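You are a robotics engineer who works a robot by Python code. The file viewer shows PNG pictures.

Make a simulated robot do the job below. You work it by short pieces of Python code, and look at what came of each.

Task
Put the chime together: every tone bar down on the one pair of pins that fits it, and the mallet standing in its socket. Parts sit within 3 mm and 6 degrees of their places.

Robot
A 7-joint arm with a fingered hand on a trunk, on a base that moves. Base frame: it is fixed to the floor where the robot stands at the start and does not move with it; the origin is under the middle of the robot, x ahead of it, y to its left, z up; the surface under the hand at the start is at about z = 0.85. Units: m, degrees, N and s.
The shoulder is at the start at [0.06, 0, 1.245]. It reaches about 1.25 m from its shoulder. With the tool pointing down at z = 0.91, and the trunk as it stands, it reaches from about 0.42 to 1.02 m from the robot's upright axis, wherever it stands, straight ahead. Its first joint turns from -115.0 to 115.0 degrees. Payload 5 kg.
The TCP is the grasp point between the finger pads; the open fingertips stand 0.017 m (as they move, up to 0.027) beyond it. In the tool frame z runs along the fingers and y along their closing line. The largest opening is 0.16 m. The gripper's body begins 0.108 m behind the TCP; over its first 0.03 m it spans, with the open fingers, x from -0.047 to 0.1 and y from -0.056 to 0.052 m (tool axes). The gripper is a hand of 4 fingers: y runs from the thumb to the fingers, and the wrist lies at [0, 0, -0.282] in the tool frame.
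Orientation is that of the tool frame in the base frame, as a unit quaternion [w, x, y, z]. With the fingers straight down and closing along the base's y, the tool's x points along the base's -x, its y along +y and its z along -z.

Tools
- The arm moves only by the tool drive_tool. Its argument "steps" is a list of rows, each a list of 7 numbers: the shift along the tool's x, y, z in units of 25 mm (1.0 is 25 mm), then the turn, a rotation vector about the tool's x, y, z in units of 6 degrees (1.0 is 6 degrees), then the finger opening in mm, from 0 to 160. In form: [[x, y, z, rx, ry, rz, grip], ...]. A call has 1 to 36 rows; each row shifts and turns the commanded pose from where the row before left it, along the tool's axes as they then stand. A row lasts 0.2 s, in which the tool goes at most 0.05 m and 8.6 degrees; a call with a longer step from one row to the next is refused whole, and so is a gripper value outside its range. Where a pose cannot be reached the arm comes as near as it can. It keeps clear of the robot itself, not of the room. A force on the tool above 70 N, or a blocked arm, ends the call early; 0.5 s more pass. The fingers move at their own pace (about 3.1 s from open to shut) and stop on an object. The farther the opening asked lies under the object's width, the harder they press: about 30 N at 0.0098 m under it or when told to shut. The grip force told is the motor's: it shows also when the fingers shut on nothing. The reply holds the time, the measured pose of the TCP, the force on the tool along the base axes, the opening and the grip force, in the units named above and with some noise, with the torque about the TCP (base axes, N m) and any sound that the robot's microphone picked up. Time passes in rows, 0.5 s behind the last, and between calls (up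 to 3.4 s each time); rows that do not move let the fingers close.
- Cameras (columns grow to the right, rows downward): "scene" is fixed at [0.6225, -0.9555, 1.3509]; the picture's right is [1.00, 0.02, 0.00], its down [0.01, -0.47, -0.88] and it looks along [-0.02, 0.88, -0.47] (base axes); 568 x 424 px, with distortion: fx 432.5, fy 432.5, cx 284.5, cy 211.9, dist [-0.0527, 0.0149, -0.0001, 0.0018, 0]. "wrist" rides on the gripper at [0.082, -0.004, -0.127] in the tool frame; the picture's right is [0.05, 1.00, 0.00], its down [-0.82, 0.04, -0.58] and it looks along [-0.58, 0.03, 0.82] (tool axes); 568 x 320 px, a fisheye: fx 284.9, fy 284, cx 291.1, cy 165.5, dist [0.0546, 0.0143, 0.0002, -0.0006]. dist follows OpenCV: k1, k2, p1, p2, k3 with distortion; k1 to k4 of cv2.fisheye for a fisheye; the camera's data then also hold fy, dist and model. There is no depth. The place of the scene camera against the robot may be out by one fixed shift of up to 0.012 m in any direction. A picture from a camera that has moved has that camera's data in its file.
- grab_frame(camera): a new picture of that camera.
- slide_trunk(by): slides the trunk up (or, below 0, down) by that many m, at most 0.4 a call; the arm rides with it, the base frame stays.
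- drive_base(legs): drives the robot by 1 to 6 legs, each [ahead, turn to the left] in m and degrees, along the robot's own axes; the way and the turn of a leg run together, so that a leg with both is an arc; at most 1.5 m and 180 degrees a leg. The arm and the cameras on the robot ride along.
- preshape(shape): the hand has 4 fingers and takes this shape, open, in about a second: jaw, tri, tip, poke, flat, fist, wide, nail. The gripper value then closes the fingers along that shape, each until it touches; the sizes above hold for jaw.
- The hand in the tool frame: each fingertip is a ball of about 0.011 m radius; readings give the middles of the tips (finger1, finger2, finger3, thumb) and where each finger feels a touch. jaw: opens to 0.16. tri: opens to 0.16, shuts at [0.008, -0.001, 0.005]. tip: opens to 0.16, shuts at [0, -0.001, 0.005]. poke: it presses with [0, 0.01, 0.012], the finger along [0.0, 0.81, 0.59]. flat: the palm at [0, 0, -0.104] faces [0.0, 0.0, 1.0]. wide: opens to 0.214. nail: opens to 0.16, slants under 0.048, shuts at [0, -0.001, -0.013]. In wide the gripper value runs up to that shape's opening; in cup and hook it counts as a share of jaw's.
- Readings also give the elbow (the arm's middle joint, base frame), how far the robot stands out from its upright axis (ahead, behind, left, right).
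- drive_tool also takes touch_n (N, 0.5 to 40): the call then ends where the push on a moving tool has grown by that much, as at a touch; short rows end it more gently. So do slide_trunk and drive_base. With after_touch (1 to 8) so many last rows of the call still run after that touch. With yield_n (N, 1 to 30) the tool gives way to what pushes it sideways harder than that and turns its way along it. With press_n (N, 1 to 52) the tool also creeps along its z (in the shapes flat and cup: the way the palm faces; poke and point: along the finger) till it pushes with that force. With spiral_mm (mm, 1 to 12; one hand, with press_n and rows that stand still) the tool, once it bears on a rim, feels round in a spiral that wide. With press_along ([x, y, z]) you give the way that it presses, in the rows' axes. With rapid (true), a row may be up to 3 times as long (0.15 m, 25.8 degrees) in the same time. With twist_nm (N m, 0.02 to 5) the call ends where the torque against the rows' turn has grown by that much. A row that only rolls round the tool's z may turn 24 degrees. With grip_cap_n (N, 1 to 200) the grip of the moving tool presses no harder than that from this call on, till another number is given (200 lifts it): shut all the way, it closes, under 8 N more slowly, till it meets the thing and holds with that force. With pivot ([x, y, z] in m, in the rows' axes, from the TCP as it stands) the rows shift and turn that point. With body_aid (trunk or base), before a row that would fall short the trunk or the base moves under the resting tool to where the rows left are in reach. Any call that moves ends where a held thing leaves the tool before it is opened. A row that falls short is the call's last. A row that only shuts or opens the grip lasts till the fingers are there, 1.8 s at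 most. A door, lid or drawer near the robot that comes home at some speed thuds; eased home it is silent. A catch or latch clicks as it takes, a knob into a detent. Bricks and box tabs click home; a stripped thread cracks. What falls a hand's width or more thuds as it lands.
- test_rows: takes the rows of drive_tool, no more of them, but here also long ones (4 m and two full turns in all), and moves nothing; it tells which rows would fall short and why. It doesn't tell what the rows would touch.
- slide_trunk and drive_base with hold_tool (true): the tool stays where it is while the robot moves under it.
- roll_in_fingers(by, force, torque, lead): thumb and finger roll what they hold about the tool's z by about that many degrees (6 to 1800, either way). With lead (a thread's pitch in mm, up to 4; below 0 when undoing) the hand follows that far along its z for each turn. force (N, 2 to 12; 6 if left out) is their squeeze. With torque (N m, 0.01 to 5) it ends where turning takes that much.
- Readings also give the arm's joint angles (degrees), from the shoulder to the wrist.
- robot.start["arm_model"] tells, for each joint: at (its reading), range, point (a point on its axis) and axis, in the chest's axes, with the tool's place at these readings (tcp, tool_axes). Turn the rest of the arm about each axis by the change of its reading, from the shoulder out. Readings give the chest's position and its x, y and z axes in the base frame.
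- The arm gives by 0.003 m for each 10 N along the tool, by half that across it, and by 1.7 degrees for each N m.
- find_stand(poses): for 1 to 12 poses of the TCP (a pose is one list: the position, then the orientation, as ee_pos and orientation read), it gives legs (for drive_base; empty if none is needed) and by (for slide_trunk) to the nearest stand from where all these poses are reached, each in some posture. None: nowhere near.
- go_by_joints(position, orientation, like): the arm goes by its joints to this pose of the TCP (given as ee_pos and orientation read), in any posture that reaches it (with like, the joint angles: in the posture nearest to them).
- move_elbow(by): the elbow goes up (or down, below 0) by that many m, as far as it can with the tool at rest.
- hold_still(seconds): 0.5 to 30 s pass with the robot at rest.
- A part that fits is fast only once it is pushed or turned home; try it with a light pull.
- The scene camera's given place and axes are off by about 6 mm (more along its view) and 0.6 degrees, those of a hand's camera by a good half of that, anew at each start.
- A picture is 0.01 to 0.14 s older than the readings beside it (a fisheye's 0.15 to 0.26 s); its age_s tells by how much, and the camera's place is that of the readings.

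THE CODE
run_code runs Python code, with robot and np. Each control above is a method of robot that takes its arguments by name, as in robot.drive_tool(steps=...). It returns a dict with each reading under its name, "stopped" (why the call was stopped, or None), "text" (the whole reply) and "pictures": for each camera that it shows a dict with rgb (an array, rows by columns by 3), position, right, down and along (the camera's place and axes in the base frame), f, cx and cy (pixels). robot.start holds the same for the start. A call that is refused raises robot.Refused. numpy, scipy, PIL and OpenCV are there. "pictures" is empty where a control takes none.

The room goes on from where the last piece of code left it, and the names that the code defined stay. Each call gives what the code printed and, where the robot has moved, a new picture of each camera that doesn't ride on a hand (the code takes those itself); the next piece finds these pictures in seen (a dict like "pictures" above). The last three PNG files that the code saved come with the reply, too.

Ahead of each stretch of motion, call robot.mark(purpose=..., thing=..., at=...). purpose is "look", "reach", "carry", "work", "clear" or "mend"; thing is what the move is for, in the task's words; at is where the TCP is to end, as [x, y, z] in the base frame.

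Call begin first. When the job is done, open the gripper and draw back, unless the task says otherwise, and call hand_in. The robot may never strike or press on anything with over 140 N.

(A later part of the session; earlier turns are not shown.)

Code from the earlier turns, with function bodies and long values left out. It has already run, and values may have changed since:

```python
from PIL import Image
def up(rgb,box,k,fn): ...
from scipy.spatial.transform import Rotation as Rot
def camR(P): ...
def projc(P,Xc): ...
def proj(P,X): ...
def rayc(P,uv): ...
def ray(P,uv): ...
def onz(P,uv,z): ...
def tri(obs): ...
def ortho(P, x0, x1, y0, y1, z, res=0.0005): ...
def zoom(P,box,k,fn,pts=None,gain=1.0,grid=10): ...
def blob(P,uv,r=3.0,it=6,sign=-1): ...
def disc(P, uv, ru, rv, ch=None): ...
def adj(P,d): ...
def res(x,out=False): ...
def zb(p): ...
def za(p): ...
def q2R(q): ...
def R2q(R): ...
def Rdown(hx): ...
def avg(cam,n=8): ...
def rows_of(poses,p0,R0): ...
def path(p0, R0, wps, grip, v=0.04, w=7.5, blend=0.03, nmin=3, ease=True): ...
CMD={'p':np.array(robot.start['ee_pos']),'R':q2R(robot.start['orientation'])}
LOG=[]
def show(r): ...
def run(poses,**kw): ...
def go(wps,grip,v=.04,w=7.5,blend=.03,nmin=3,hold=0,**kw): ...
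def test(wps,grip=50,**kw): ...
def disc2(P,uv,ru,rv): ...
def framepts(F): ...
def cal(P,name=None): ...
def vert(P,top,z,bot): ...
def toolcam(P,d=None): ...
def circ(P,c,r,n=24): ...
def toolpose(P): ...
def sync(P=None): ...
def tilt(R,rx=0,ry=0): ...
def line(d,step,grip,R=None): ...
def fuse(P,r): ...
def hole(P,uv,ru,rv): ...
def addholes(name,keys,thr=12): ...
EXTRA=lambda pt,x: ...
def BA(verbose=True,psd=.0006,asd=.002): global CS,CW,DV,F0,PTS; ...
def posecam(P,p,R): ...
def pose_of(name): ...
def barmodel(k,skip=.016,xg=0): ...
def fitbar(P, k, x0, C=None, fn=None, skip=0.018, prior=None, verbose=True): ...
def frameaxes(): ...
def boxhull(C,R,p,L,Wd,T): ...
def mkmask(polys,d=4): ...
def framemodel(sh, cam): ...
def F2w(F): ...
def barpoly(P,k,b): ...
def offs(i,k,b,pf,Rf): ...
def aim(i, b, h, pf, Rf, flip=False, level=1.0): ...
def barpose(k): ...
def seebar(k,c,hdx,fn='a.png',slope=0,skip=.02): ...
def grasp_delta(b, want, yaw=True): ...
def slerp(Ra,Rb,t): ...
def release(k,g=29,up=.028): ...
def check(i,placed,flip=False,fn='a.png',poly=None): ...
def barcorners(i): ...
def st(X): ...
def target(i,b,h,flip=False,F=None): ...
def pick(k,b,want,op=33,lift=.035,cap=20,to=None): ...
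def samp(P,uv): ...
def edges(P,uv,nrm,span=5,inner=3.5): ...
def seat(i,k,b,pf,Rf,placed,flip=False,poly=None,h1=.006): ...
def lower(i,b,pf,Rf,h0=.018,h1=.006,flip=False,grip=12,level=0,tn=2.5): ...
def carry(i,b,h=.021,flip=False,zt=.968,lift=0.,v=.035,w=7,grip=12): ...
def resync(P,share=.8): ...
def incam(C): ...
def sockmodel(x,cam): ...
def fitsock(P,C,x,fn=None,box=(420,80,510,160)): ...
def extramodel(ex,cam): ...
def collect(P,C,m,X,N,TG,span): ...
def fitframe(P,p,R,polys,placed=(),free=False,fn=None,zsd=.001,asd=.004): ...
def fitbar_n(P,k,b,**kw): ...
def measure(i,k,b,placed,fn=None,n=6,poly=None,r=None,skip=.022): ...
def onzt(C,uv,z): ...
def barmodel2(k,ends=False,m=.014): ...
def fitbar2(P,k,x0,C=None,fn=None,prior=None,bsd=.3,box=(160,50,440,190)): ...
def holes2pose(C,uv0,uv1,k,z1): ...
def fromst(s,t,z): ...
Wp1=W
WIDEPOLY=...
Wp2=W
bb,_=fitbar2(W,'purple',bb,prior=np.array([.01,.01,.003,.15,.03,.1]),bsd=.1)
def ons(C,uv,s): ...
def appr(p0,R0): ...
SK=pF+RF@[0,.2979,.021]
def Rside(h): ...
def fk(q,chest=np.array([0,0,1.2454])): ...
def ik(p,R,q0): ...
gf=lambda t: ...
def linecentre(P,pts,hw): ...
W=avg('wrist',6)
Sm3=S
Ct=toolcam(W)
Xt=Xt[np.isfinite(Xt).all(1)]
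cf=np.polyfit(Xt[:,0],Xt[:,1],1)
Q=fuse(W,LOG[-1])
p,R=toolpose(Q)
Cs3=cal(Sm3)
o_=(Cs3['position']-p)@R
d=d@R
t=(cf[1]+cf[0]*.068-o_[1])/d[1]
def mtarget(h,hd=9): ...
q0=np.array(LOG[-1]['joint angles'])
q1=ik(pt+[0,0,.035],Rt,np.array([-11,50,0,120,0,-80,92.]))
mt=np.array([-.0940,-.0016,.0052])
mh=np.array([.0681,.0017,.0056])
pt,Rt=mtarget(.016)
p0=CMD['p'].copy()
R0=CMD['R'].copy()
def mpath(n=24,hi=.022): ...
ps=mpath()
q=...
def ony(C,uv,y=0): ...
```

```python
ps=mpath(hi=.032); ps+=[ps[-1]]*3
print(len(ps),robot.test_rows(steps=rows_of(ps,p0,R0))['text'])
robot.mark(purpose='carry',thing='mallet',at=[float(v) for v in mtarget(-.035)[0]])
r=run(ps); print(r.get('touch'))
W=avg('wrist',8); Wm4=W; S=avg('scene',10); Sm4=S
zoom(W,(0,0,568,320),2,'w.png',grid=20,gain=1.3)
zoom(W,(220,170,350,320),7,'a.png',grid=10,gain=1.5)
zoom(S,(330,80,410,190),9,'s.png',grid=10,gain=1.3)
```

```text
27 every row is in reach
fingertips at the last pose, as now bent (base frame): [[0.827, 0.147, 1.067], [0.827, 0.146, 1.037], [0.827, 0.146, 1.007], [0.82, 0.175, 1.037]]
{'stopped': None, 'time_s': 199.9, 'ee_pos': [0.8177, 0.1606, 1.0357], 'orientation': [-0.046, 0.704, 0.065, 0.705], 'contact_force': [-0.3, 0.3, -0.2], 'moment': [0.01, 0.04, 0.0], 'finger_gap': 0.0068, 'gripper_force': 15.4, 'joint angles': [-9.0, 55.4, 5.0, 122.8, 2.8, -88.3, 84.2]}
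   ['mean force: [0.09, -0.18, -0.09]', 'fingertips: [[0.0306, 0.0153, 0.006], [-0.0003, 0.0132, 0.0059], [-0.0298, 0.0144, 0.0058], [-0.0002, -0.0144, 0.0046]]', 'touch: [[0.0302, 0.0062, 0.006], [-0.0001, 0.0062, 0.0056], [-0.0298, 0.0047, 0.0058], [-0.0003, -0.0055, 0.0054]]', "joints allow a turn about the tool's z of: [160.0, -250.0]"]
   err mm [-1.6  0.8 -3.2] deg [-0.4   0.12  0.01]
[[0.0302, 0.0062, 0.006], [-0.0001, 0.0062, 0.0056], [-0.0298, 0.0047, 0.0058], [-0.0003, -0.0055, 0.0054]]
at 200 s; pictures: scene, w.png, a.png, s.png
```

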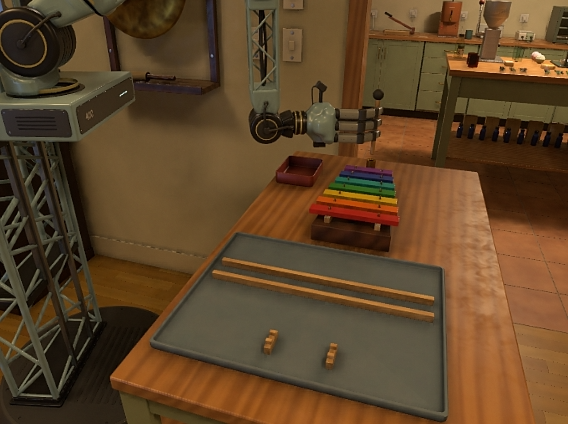

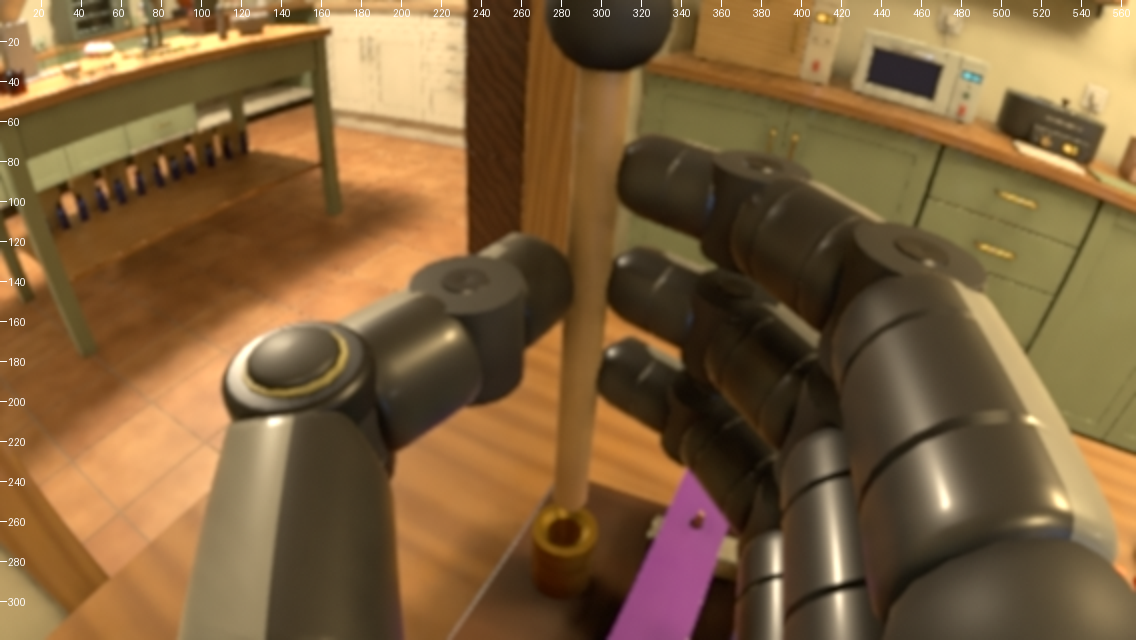

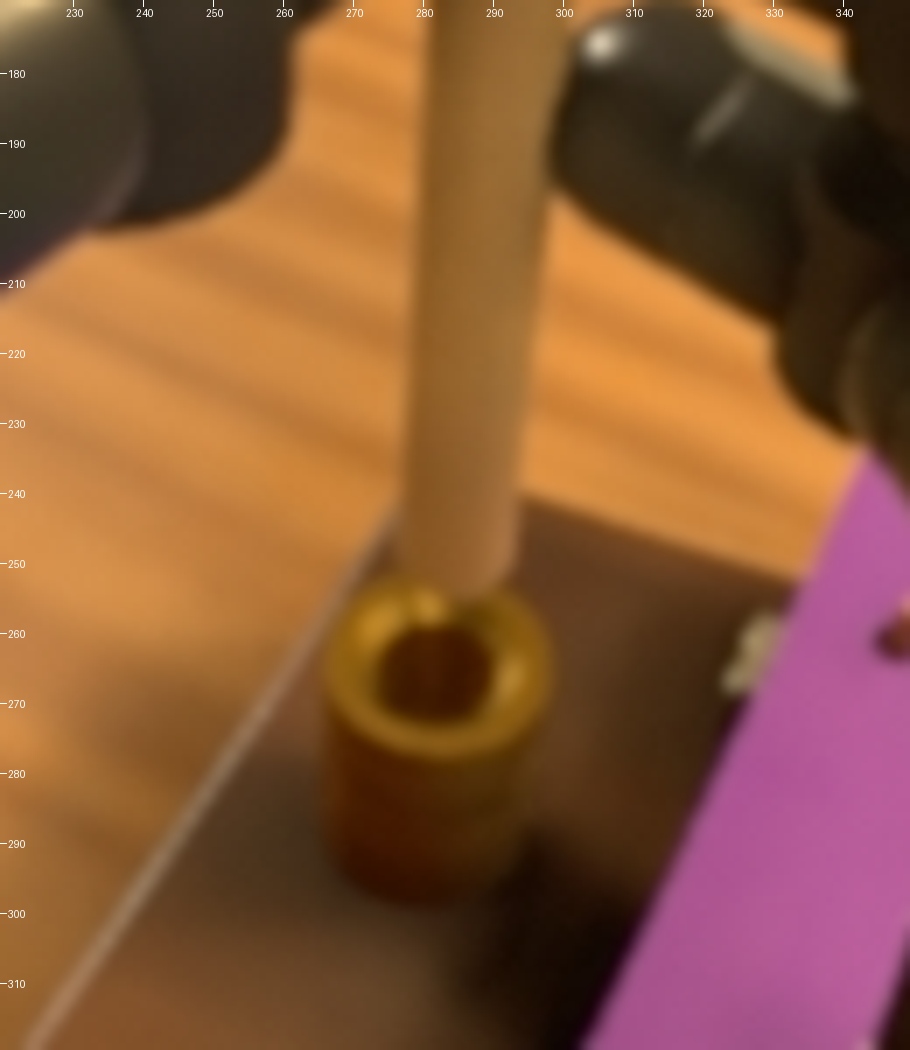

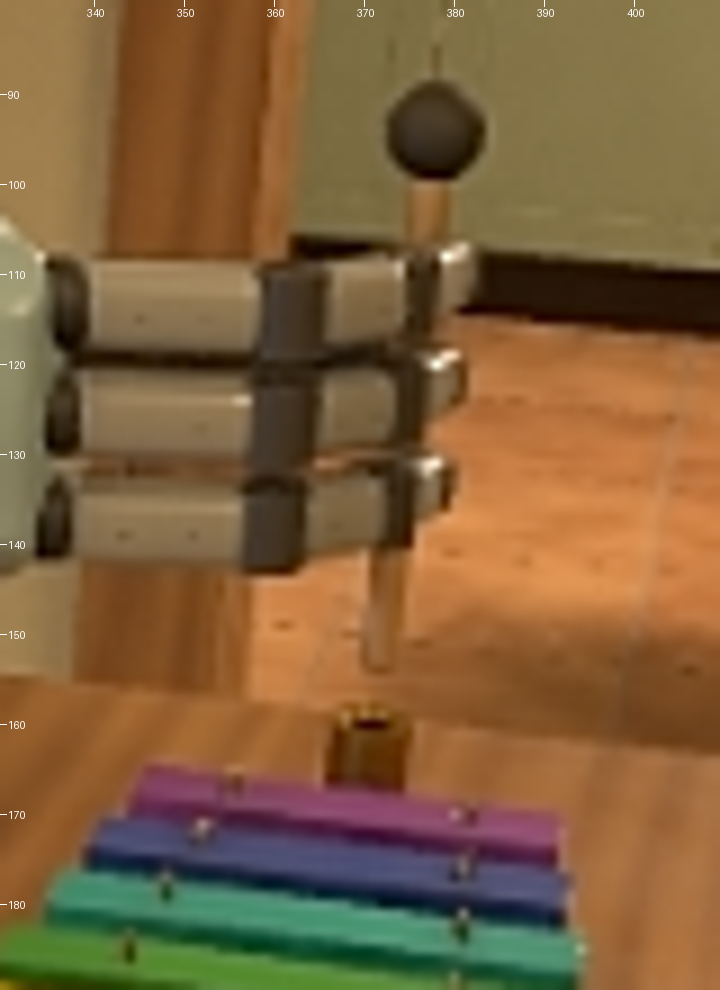

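```python
Q=fuse(W,LOG[-1]); p,R=toolpose(Q); Cw=cal(Q); Cs4=cal(S)
def hc(P,pts,hw,span=1.5):
    out=[]
    for (u,v),w in zip(pts,hw):
        uv=np.array([[u-w,v],[u+w,v]],float); nn=np.array([[-1.,0],[1,0]]); o,s_=edges(P,uv,nn,span,inner=1.5); out.append((uv+nn*o[:,None])[:,0])
    return np.array(out)
# colour-based centroid of the handle in the scene picture
f=S['f32']; 
for v in list(range(101,106))+list(range(143,154,2))+list(range(160,167)):
    print(v,np.round(f[v,362:383].sum(1)/3).astype(int))
print('pred socket',proj(Cs4,SK),proj(Cw,SK),'pred tip c',proj(Cs4,p+R@[-.0882,-.0015,.0052]),proj(Cw,p+R@[-.0882,-.0015,.0052]))
print('pred head',proj(Cs4,p+R@mh))
Xs,e=tri([(Cw,(282.1,264.6)),(Cs4,(370.6,159.3))]); print('socket',Xs,e)
Xt_,e=tri([(Cw,(285,247.3)),(Cs4,(371.8,152.2))]); print('tip c',Xt_,e, (Xt_-p)@R)
print((Xt_-Xs)*1e3)
```

```text
101 [66 62 61 64 67 65 65 67 65 63 62 64 64 60 74 79 71 57 69 68 67]
102 [64 63 65 65 65 65 67 69 67 66 63 64 65 58 72 75 67 53 69 68 70]
103 [63 64 63 63 64 63 63 64 65 65 64 65 66 58 70 72 62 52 71 68 68]
104 [65 65 64 64 64 65 65 65 67 65 63 65 66 53 68 70 60 53 71 67 66]
105 [62 62 64 65 66 68 69 69 71 71 70 69 69 53 69 68 53 54 71 67 65]
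143 [ 28  74  97  96  94  93  94  96 101  45  52  59  58  81  97  93  92  93  96 100 102]
145 [ 95  93  93  94  97 100  97 104  99  54  56  58  55  89  90  89  89  91  92  91  92]
147 [96 95 94 93 93 90 87 90 87 69 65 59 60 90 85 85 86 87 83 79 77]
149 [ 85  99  93  91  90  90  96 101  79  76  68  60  64  88  86  79  74  70  68  68  69]
151 [97 98 97 94 88 90 92 94 62 72 67 59 66 64 55 57 66 68 69 67 67]
153 [92 93 93 83 88 86 83 83 56 65 65 60 63 62 61 61 61 62 61 61 58]
160 [68 66 65 64 56 42 65 23 11 10 14 32 48 50 76 71 66 62 61 62 52]
161 [66 67 65 67 56 24 33 42 39 34 33 41 43 40 76 70 69 74 78 79 76]
162 [66 64 62 67 52 24 31 42 35 33 34 32 31 45 74 68 69 72 75 73 72]
163 [66 64 63 69 39 24 31 39 29 29 30 31 31 52 71 67 71 74 75 72 69]
164 [66 65 65 73 36 25 33 37 29 28 29 29 29 59 69 68 73 74 73 69 67]
165 [67 66 67 76 35 25 34 35 28 30 30 30 29 61 69 69 72 73 71 68 66]
166 [68 68 72 80 26 22 31 31 25 25 28 29 28 64 71 73 76 74 70 68 66]
pred socket [[370.8241 159.5273]] [[283.2337 262.8656]] pred tip c [[371.2049 152.5437]] [[284.1694 248.032 ]]
pred head [[377.6301  94.0409]]
socket [0.8237 0.161  0.9289] [array([ 0.1, -0.8]), array([-0.2 ,  0.12])]
tip c [0.8247 0.1603 0.9495] [array([ 0.09, -0.83]), array([-0.19,  0.13])] [-0.0874 -0.0009  0.0061]
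[ 1.0027 -0.7276 20.6299]
at 200 s; pictures: none, as the robot has not moved
```

```python
ax_=R@(mh-mt); ax_/=np.linalg.norm(ax_); print('axis',ax_)
dR=Rot.from_rotvec(np.cross(ax_,[0,0,1])).as_matrix(); R1=dR@CMD['R']
a=CMD['p']+np.array([-.001,.0007,0])+(R@mt-dR@R@mt); print(a-CMD['p'])
ds=[.002,.005,.008,.011,.0135,.016,.0185,.021,.024,.027,.031,.035,.039,.042,.045,.047,.049,.051,.053]
r=run([(a-[0,0,d],R1,0) for d in ds],touch_n=3.); print(r.get('touch'))
W=avg('wrist',6); Wm5=W; S=avg('scene',8); Sm5=S
Q=fuse(W,LOG[-1]); p,R=toolpose(Q); print('tip',p+R@mt,(p+R@mt-SK)*1e3)
zoom(W,(220,130,350,300),6,'a.png',grid=10,gain=1.5)
zoom(S,(240,90,410,200),6,'s.png',grid=10,gain=1.3)
```

```text
axis [0.0012 0.0076 1.    ]
[-0.0011 -0.     -0.    ]
{'stopped': None, 'time_s': 204.2, 'ee_pos': [0.818, 0.1608, 0.9847], 'orientation': [-0.05, 0.704, 0.064, 0.706], 'contact_force': [0.2, -0.7, 2.7], 'moment': [-0.04, -0.01, -0.04], 'finger_gap': 0.007, 'gripper_force': 14.7, 'joint angles': [-9.2, 61.7, 4.6, 119.6, 2.3, -91.5, 84.9]}
   ['fingertips: [[0.0301, 0.0144, 0.0059], [-0.0003, 0.0132, 0.0059], [-0.0301, 0.0131, 0.0058], [0.0, -0.0156, 0.0042]]', 'touch: [[0.0303, 0.0064, 0.0045], [0.0007, 0.0054, 0.0057], [-0.0304, 0.005, 0.0058], [-0.0002, -0.0064, 0.0055]]', "joints allow a turn about the tool's z of: [150.0, -230.0]"]
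   err mm [-0.2  1.  -1.2] deg [-0.43  0.14  0.25]
[[0.0303, 0.0064, 0.0045], [0.0007, 0.0054, 0.0057], [-0.0304, 0.005, 0.0058], [-0.0002, -0.0064, 0.0055]]
tip [0.8234 0.1606 0.8917] [ -1.3199   0.225  -37.2077]
at 204 s; pictures: scene, a.png, s.png
```

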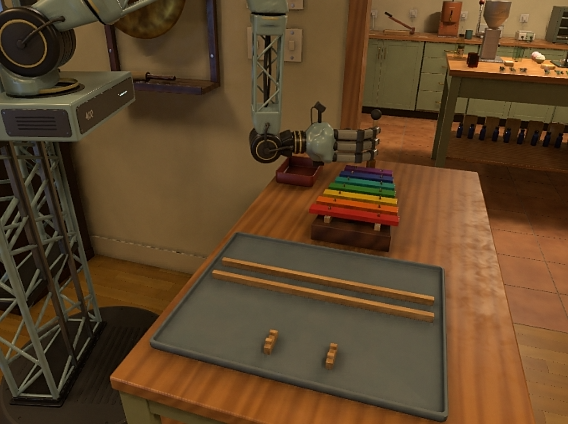

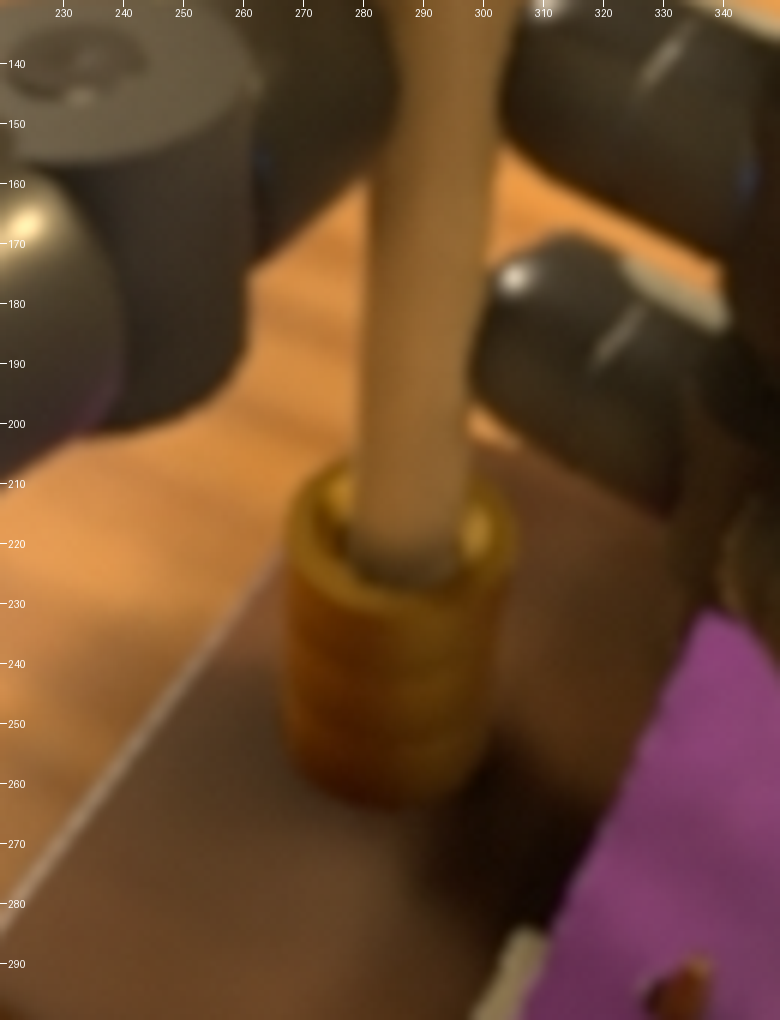

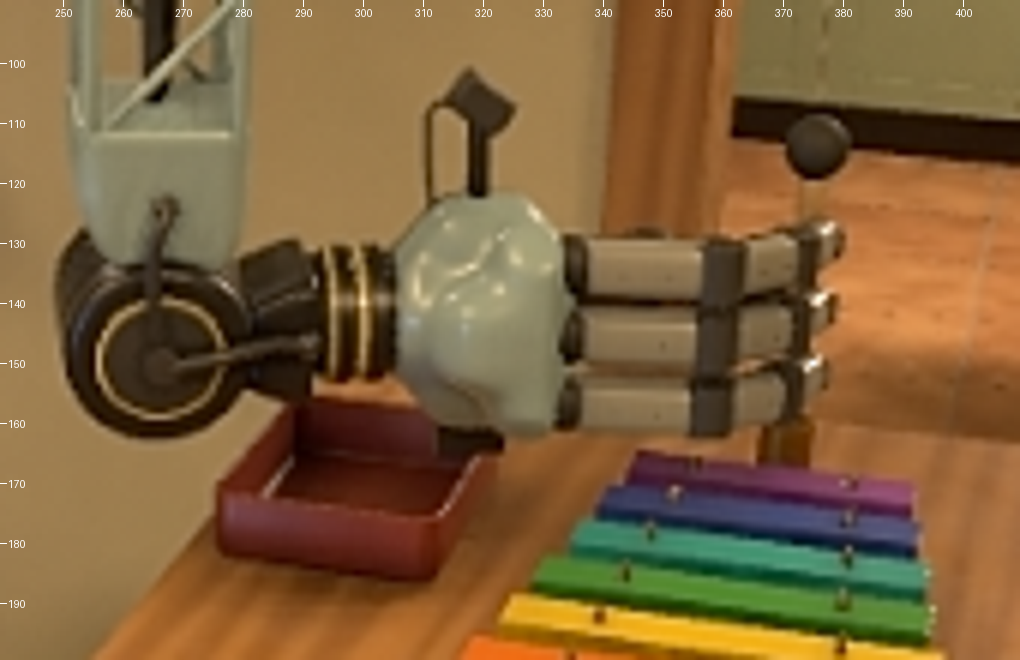

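```python
for P_ in (Wm4,Wm5):
    uv=np.array([[303.,34.5]]); o,s_=edges(P_,uv,np.array([[0,1.]]),6); print(34.5+o, onzt(toolcam(P_),(303,34.5+o[0]),.0)*1e3)
Cw=cal(Q); X=onz(Cw,(286.4,217.5),SK[2])[0]; print('socket top in world from picture',X,(X-SK)*1e3)
d=ray(toolcam(W),(286.4,217.5))[0]; Ct=toolcam(W); Xt=Ct['position']+d*(.0055-Ct['position'][2])/d[2]; print('socket top on the handle axis, tool x',Xt*1e3)
Cs5=cal(Sm5); d=ray(Cs5,(375.8,113.9))[0]; Xh=Cs5['position']+d*(SK[1]-Cs5['position'][1])/d[1]; print('head',Xh,(Xh-SK)*1e3)
```

```text
[35.921] [[55.0047  1.1347  0.    ]]
[35.7587] [[55.0742  1.1301  0.    ]]
socket top in world from picture [0.8236 0.1609 0.9289] [-1.1314  0.5402  0.    ]
socket top on the handle axis, tool x [-56.7799  -1.1612   5.5   ]
head [0.8245 0.1604 1.0544] [ -0.2059  -0.     125.5417]
at 204 s; pictures: none, as the robot has not moved
```

```python
for P_,uvb,uvt in ((Wp2,(296,59.3),(296.3,77.5)),(Wp1,(290.5,48.5),(290.3,61.3))):
    p_,R_=toolpose(P_); pf_,Rf_=fitframe(P_,p_,R_,WIDEPOLY+barpoly(P_,'purple',bb),range(6)); Cf=incam(posecam(P_,pf_,Rf_))
    for rb in (.0063,.0066,.007):
        out=[]
        for uv in (uvt,uvb):
            d=ray(Cf,uv)[0]; t=(.2979-rb-Cf['position'][1])/d[1]; out.append(((Cf['position']+d*t)[2]-.021)*1e3)
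        print(rb,np.round(out,1))
    a_=onz(Cf,(uvt[0]-16.5 if P_ is Wp2 else uvt[0]-13.8,uvt[1]-16),.018)[0]; print(a_*1e3)
zoom(Wp2,(260,20,335,100),12,'a.png',grid=10,gain=3)
```

```text
frame fit: shift mm [ 1.18  0.42 -0.56] turn deg [ 0.11 -0.14  0.15] sd [0.11 0.11 0.28] [0.13 0.12 0.13] n [(0, 1, 0.08), (4, 1, 0.44), (6, 8, -0.15), (7, 3, 0.13), (8, 7, -0.02), (9, 20, -0.05), (10, 17, 0.25), (11, 10, 0.64), (12, 7, -1.72)]
0.0063 [ -1.6 -33.6]
0.0066 [ -2.6 -34.8]
0.007 [ -3.9 -36.5]
[ -7.319  297.7021  18.    ]
frame fit: shift mm [-0.18 -0.45 -0.58] turn deg [0.07 0.02 0.1 ] sd [0.1  0.09 0.27] [0.14 0.12 0.09] n [(0, 11, -0.14), (4, 4, 0.3), (5, 4, 0.51), (6, 8, 0.21), (8, 8, -0.09), (9, 22, 0.14), (10, 16, 0.31), (11, 11, 0.56), (12, 16, -1.8)]
0.0063 [ -2. -33.]
0.0066 [ -3.2 -34.5]
0.007 [ -4.8 -36.5]
[ -7.0182 299.0089  18.    ]
at 204 s; pictures: a.png
```

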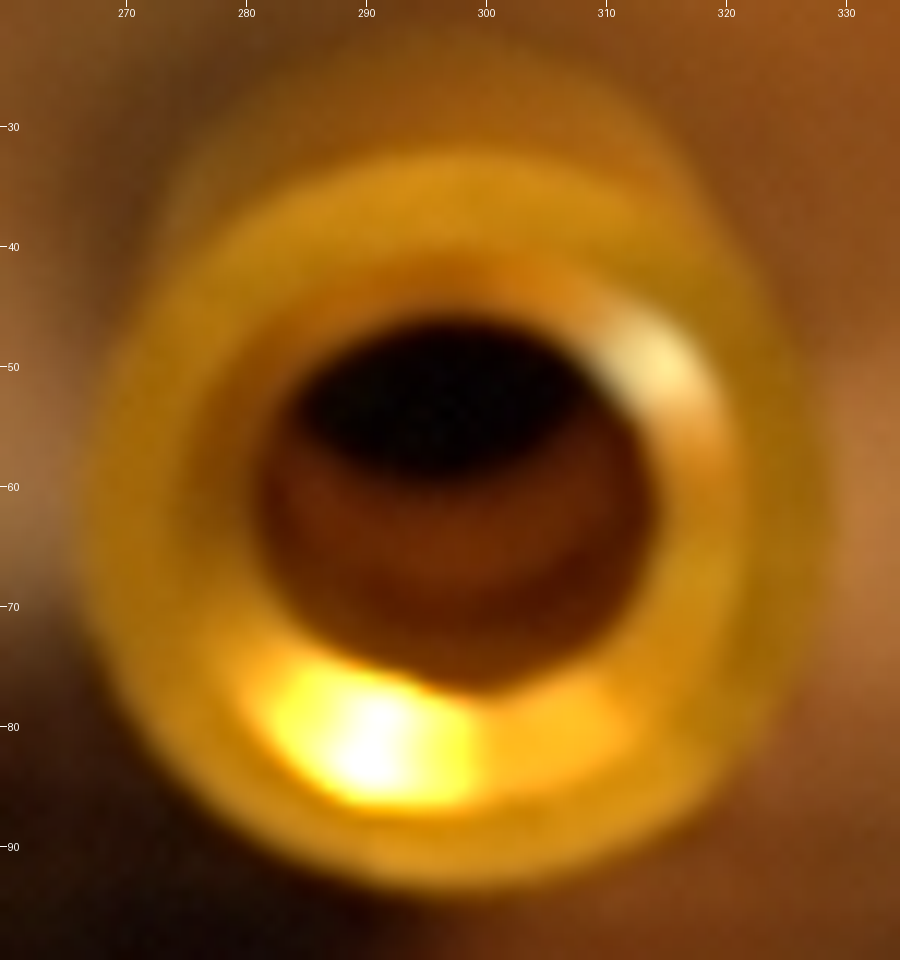

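```python
p0=CMD['p'].copy(); R0=CMD['R'].copy(); back=-R0[:,2]*[1,1,0]
pe=p0+back*.13+[0,0,.075]
ps=[(p0,R0,45)]+path(p0,R0,[(p0+back*.04+[0,0,.003],R0),(pe,R0)],lambda t:float(45+35*t),v=.025,blend=.015)
print(robot.test_rows(steps=rows_of(ps,p0,R0))['text'])
robot.mark(purpose='clear',thing='mallet',at=[float(v) for v in pe])
r=run(ps+[ps[-1]]); print(r.get('touch'))
W=avg('wrist',8); Wend=W; S=avg('scene',12); Send=S
zoom(W,(0,0,568,320),2,'w.png',grid=20,gain=1.3)
zoom(S,(265,95,425,260),6,'s.png',grid=10,gain=1.3)
```

```text
every row is in reach
fingertips at the last pose, as now bent (base frame): [[0.697, 0.127, 1.089], [0.697, 0.126, 1.059], [0.698, 0.127, 1.029], [0.691, 0.155, 1.059]]
{'stopped': None, 'time_s': 207.9, 'ee_pos': [0.6892, 0.1395, 1.0582], 'orientation': [-0.049, 0.705, 0.061, 0.705], 'contact_force': [-0.3, -0.2, -0.3], 'moment': [0.0, -0.02, -0.02], 'finger_gap': 0.0785, 'gripper_force': 0.0, 'joint angles': [-9.3, 52.4, 5.7, 140.3, 3.8, -102.8, 85.2]}
   ['fingertips: [[0.0305, 0.0497, 0.0055], [0.0007, 0.0512, 0.0062], [-0.0302, 0.0497, 0.0072], [-0.0006, -0.0519, 0.0039]]', "joints allow a turn about the tool's z of: [170.0, -270.0]"]
   err mm [-0.6  0.  -2.7] deg [-0.28  0.32 -0.08]
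None
at 208 s; pictures: scene, w.png, s.png
```

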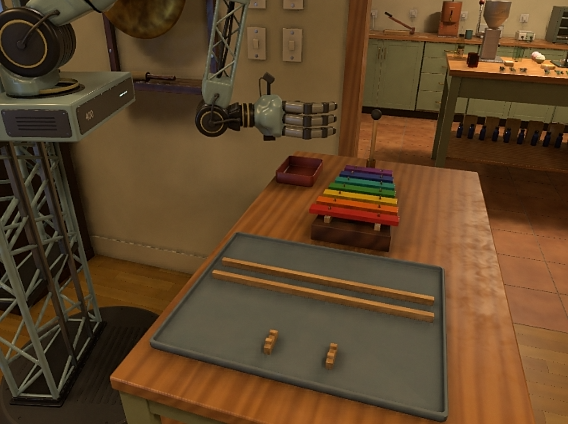

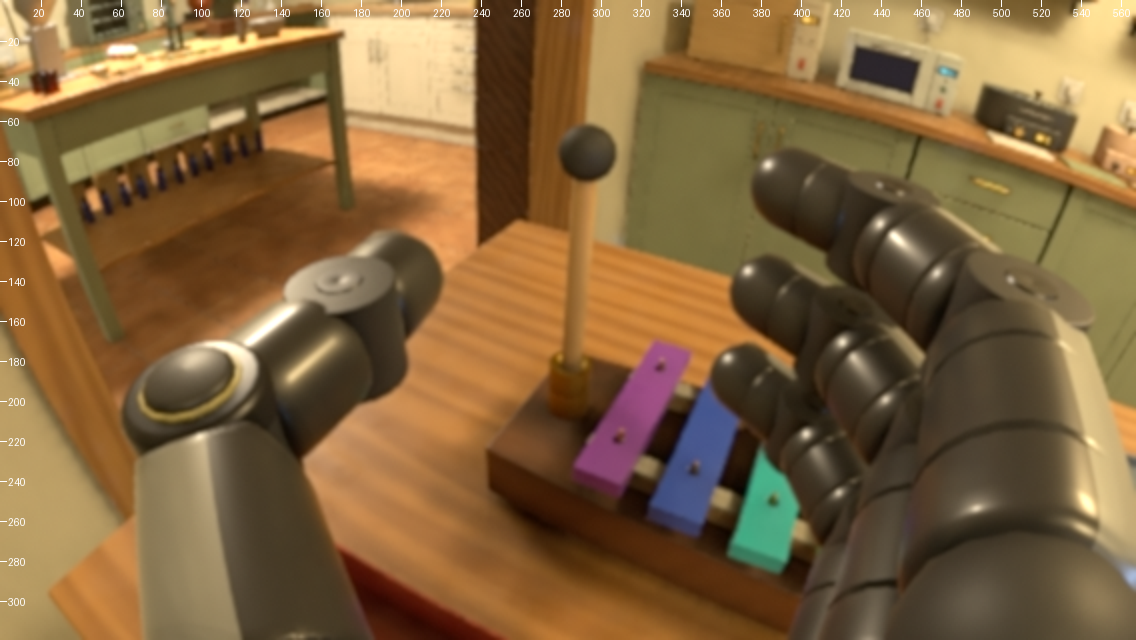

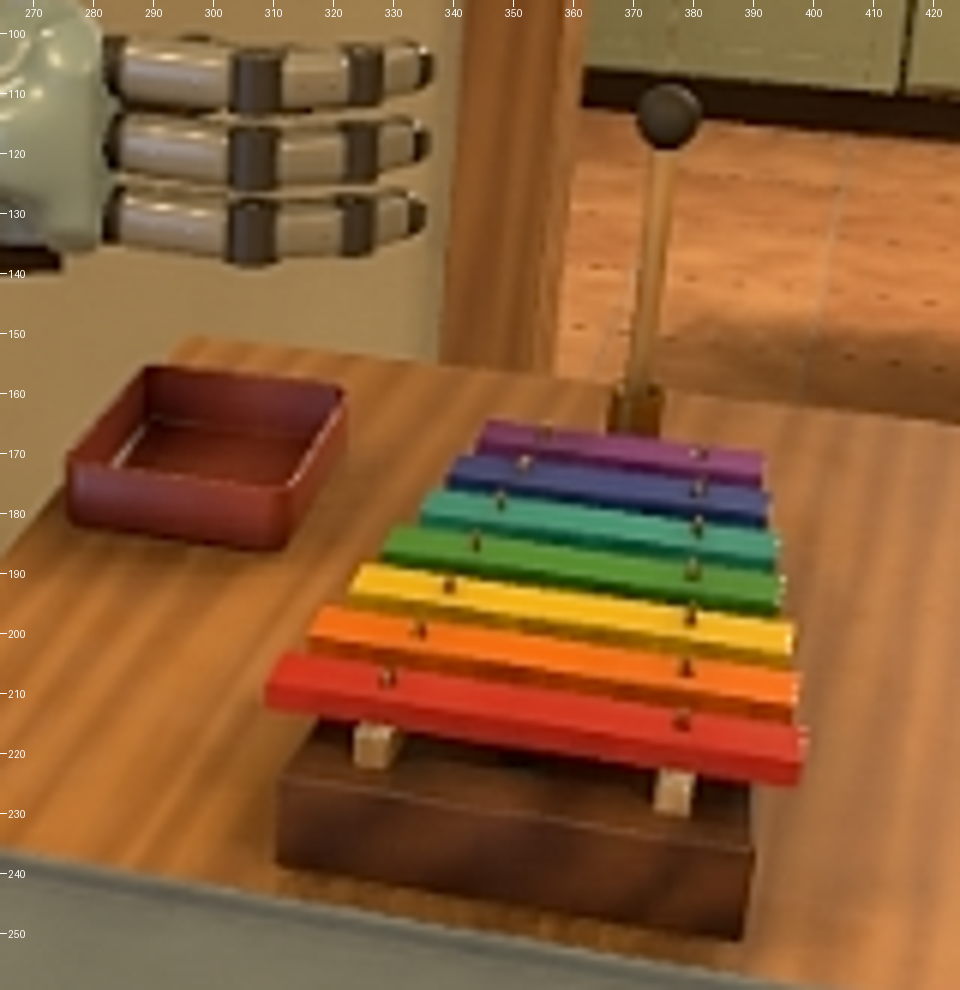

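```python
Q=fuse(W,LOG[-1]); Cw=cal(Q); Cs=cal(S)
H,e=tri([(Cw,(293,75.5)),(Cs,(375.6,113.7))]); K,e2=tri([(Cw,(284.2,181.5)),(Cs,(370.6,159.3))]); print(H,e,K,e2)
d=H-K; print('head over socket top mm',d*1e3,'lean deg',np.degrees(np.arctan2(np.hypot(*d[:2]),d[2])))
pts=np.vstack([np.array(barcorners(i)) for i in range(7)]) if np.array(barcorners(0)).shape[-1]==3 else None
zoom(S,(295,150,410,255),9,'a.png',pts=proj(Cs,pts) if pts is not None else None,grid=10,gain=1.3)
s0=robot.start['pictures']['scene']['rgb']
Image.fromarray(np.hstack([s0,S['rgb']])).save('b.png')
```

```text
[0.824  0.1609 1.0546] [array([-0.02, -0.26]), array([-0.03,  0.09])] [0.8241 0.1618 0.9286] [array([-0.01, -0.43]), array([-0.12,  0.14])]
head over socket top mm [ -0.0587  -0.9508 126.0052] lean deg 0.43313668080766704
at 208 s; pictures: a.png, b.png
```

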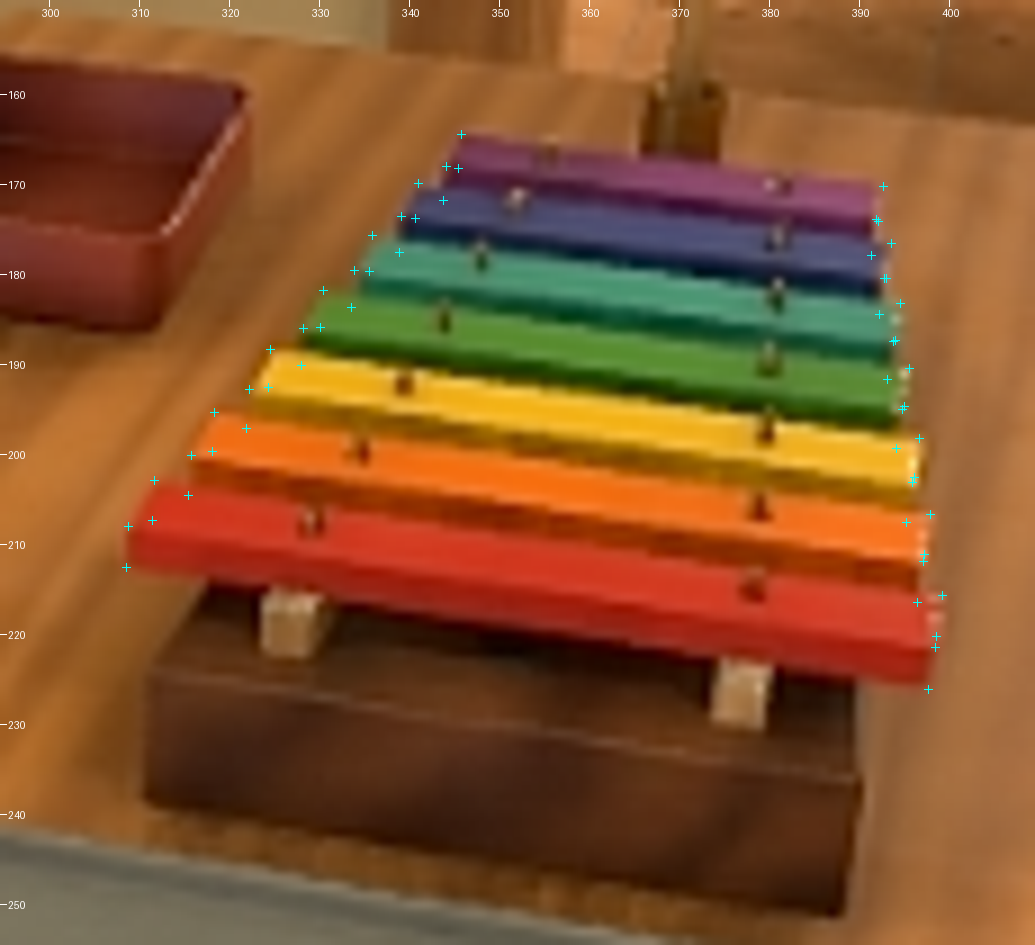

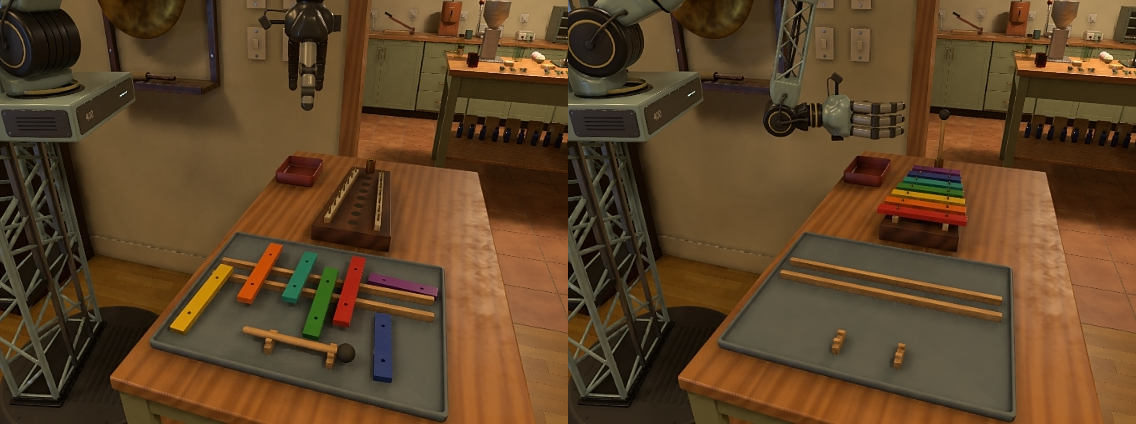

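Request:
hand_in()

```text
Handed in.
```

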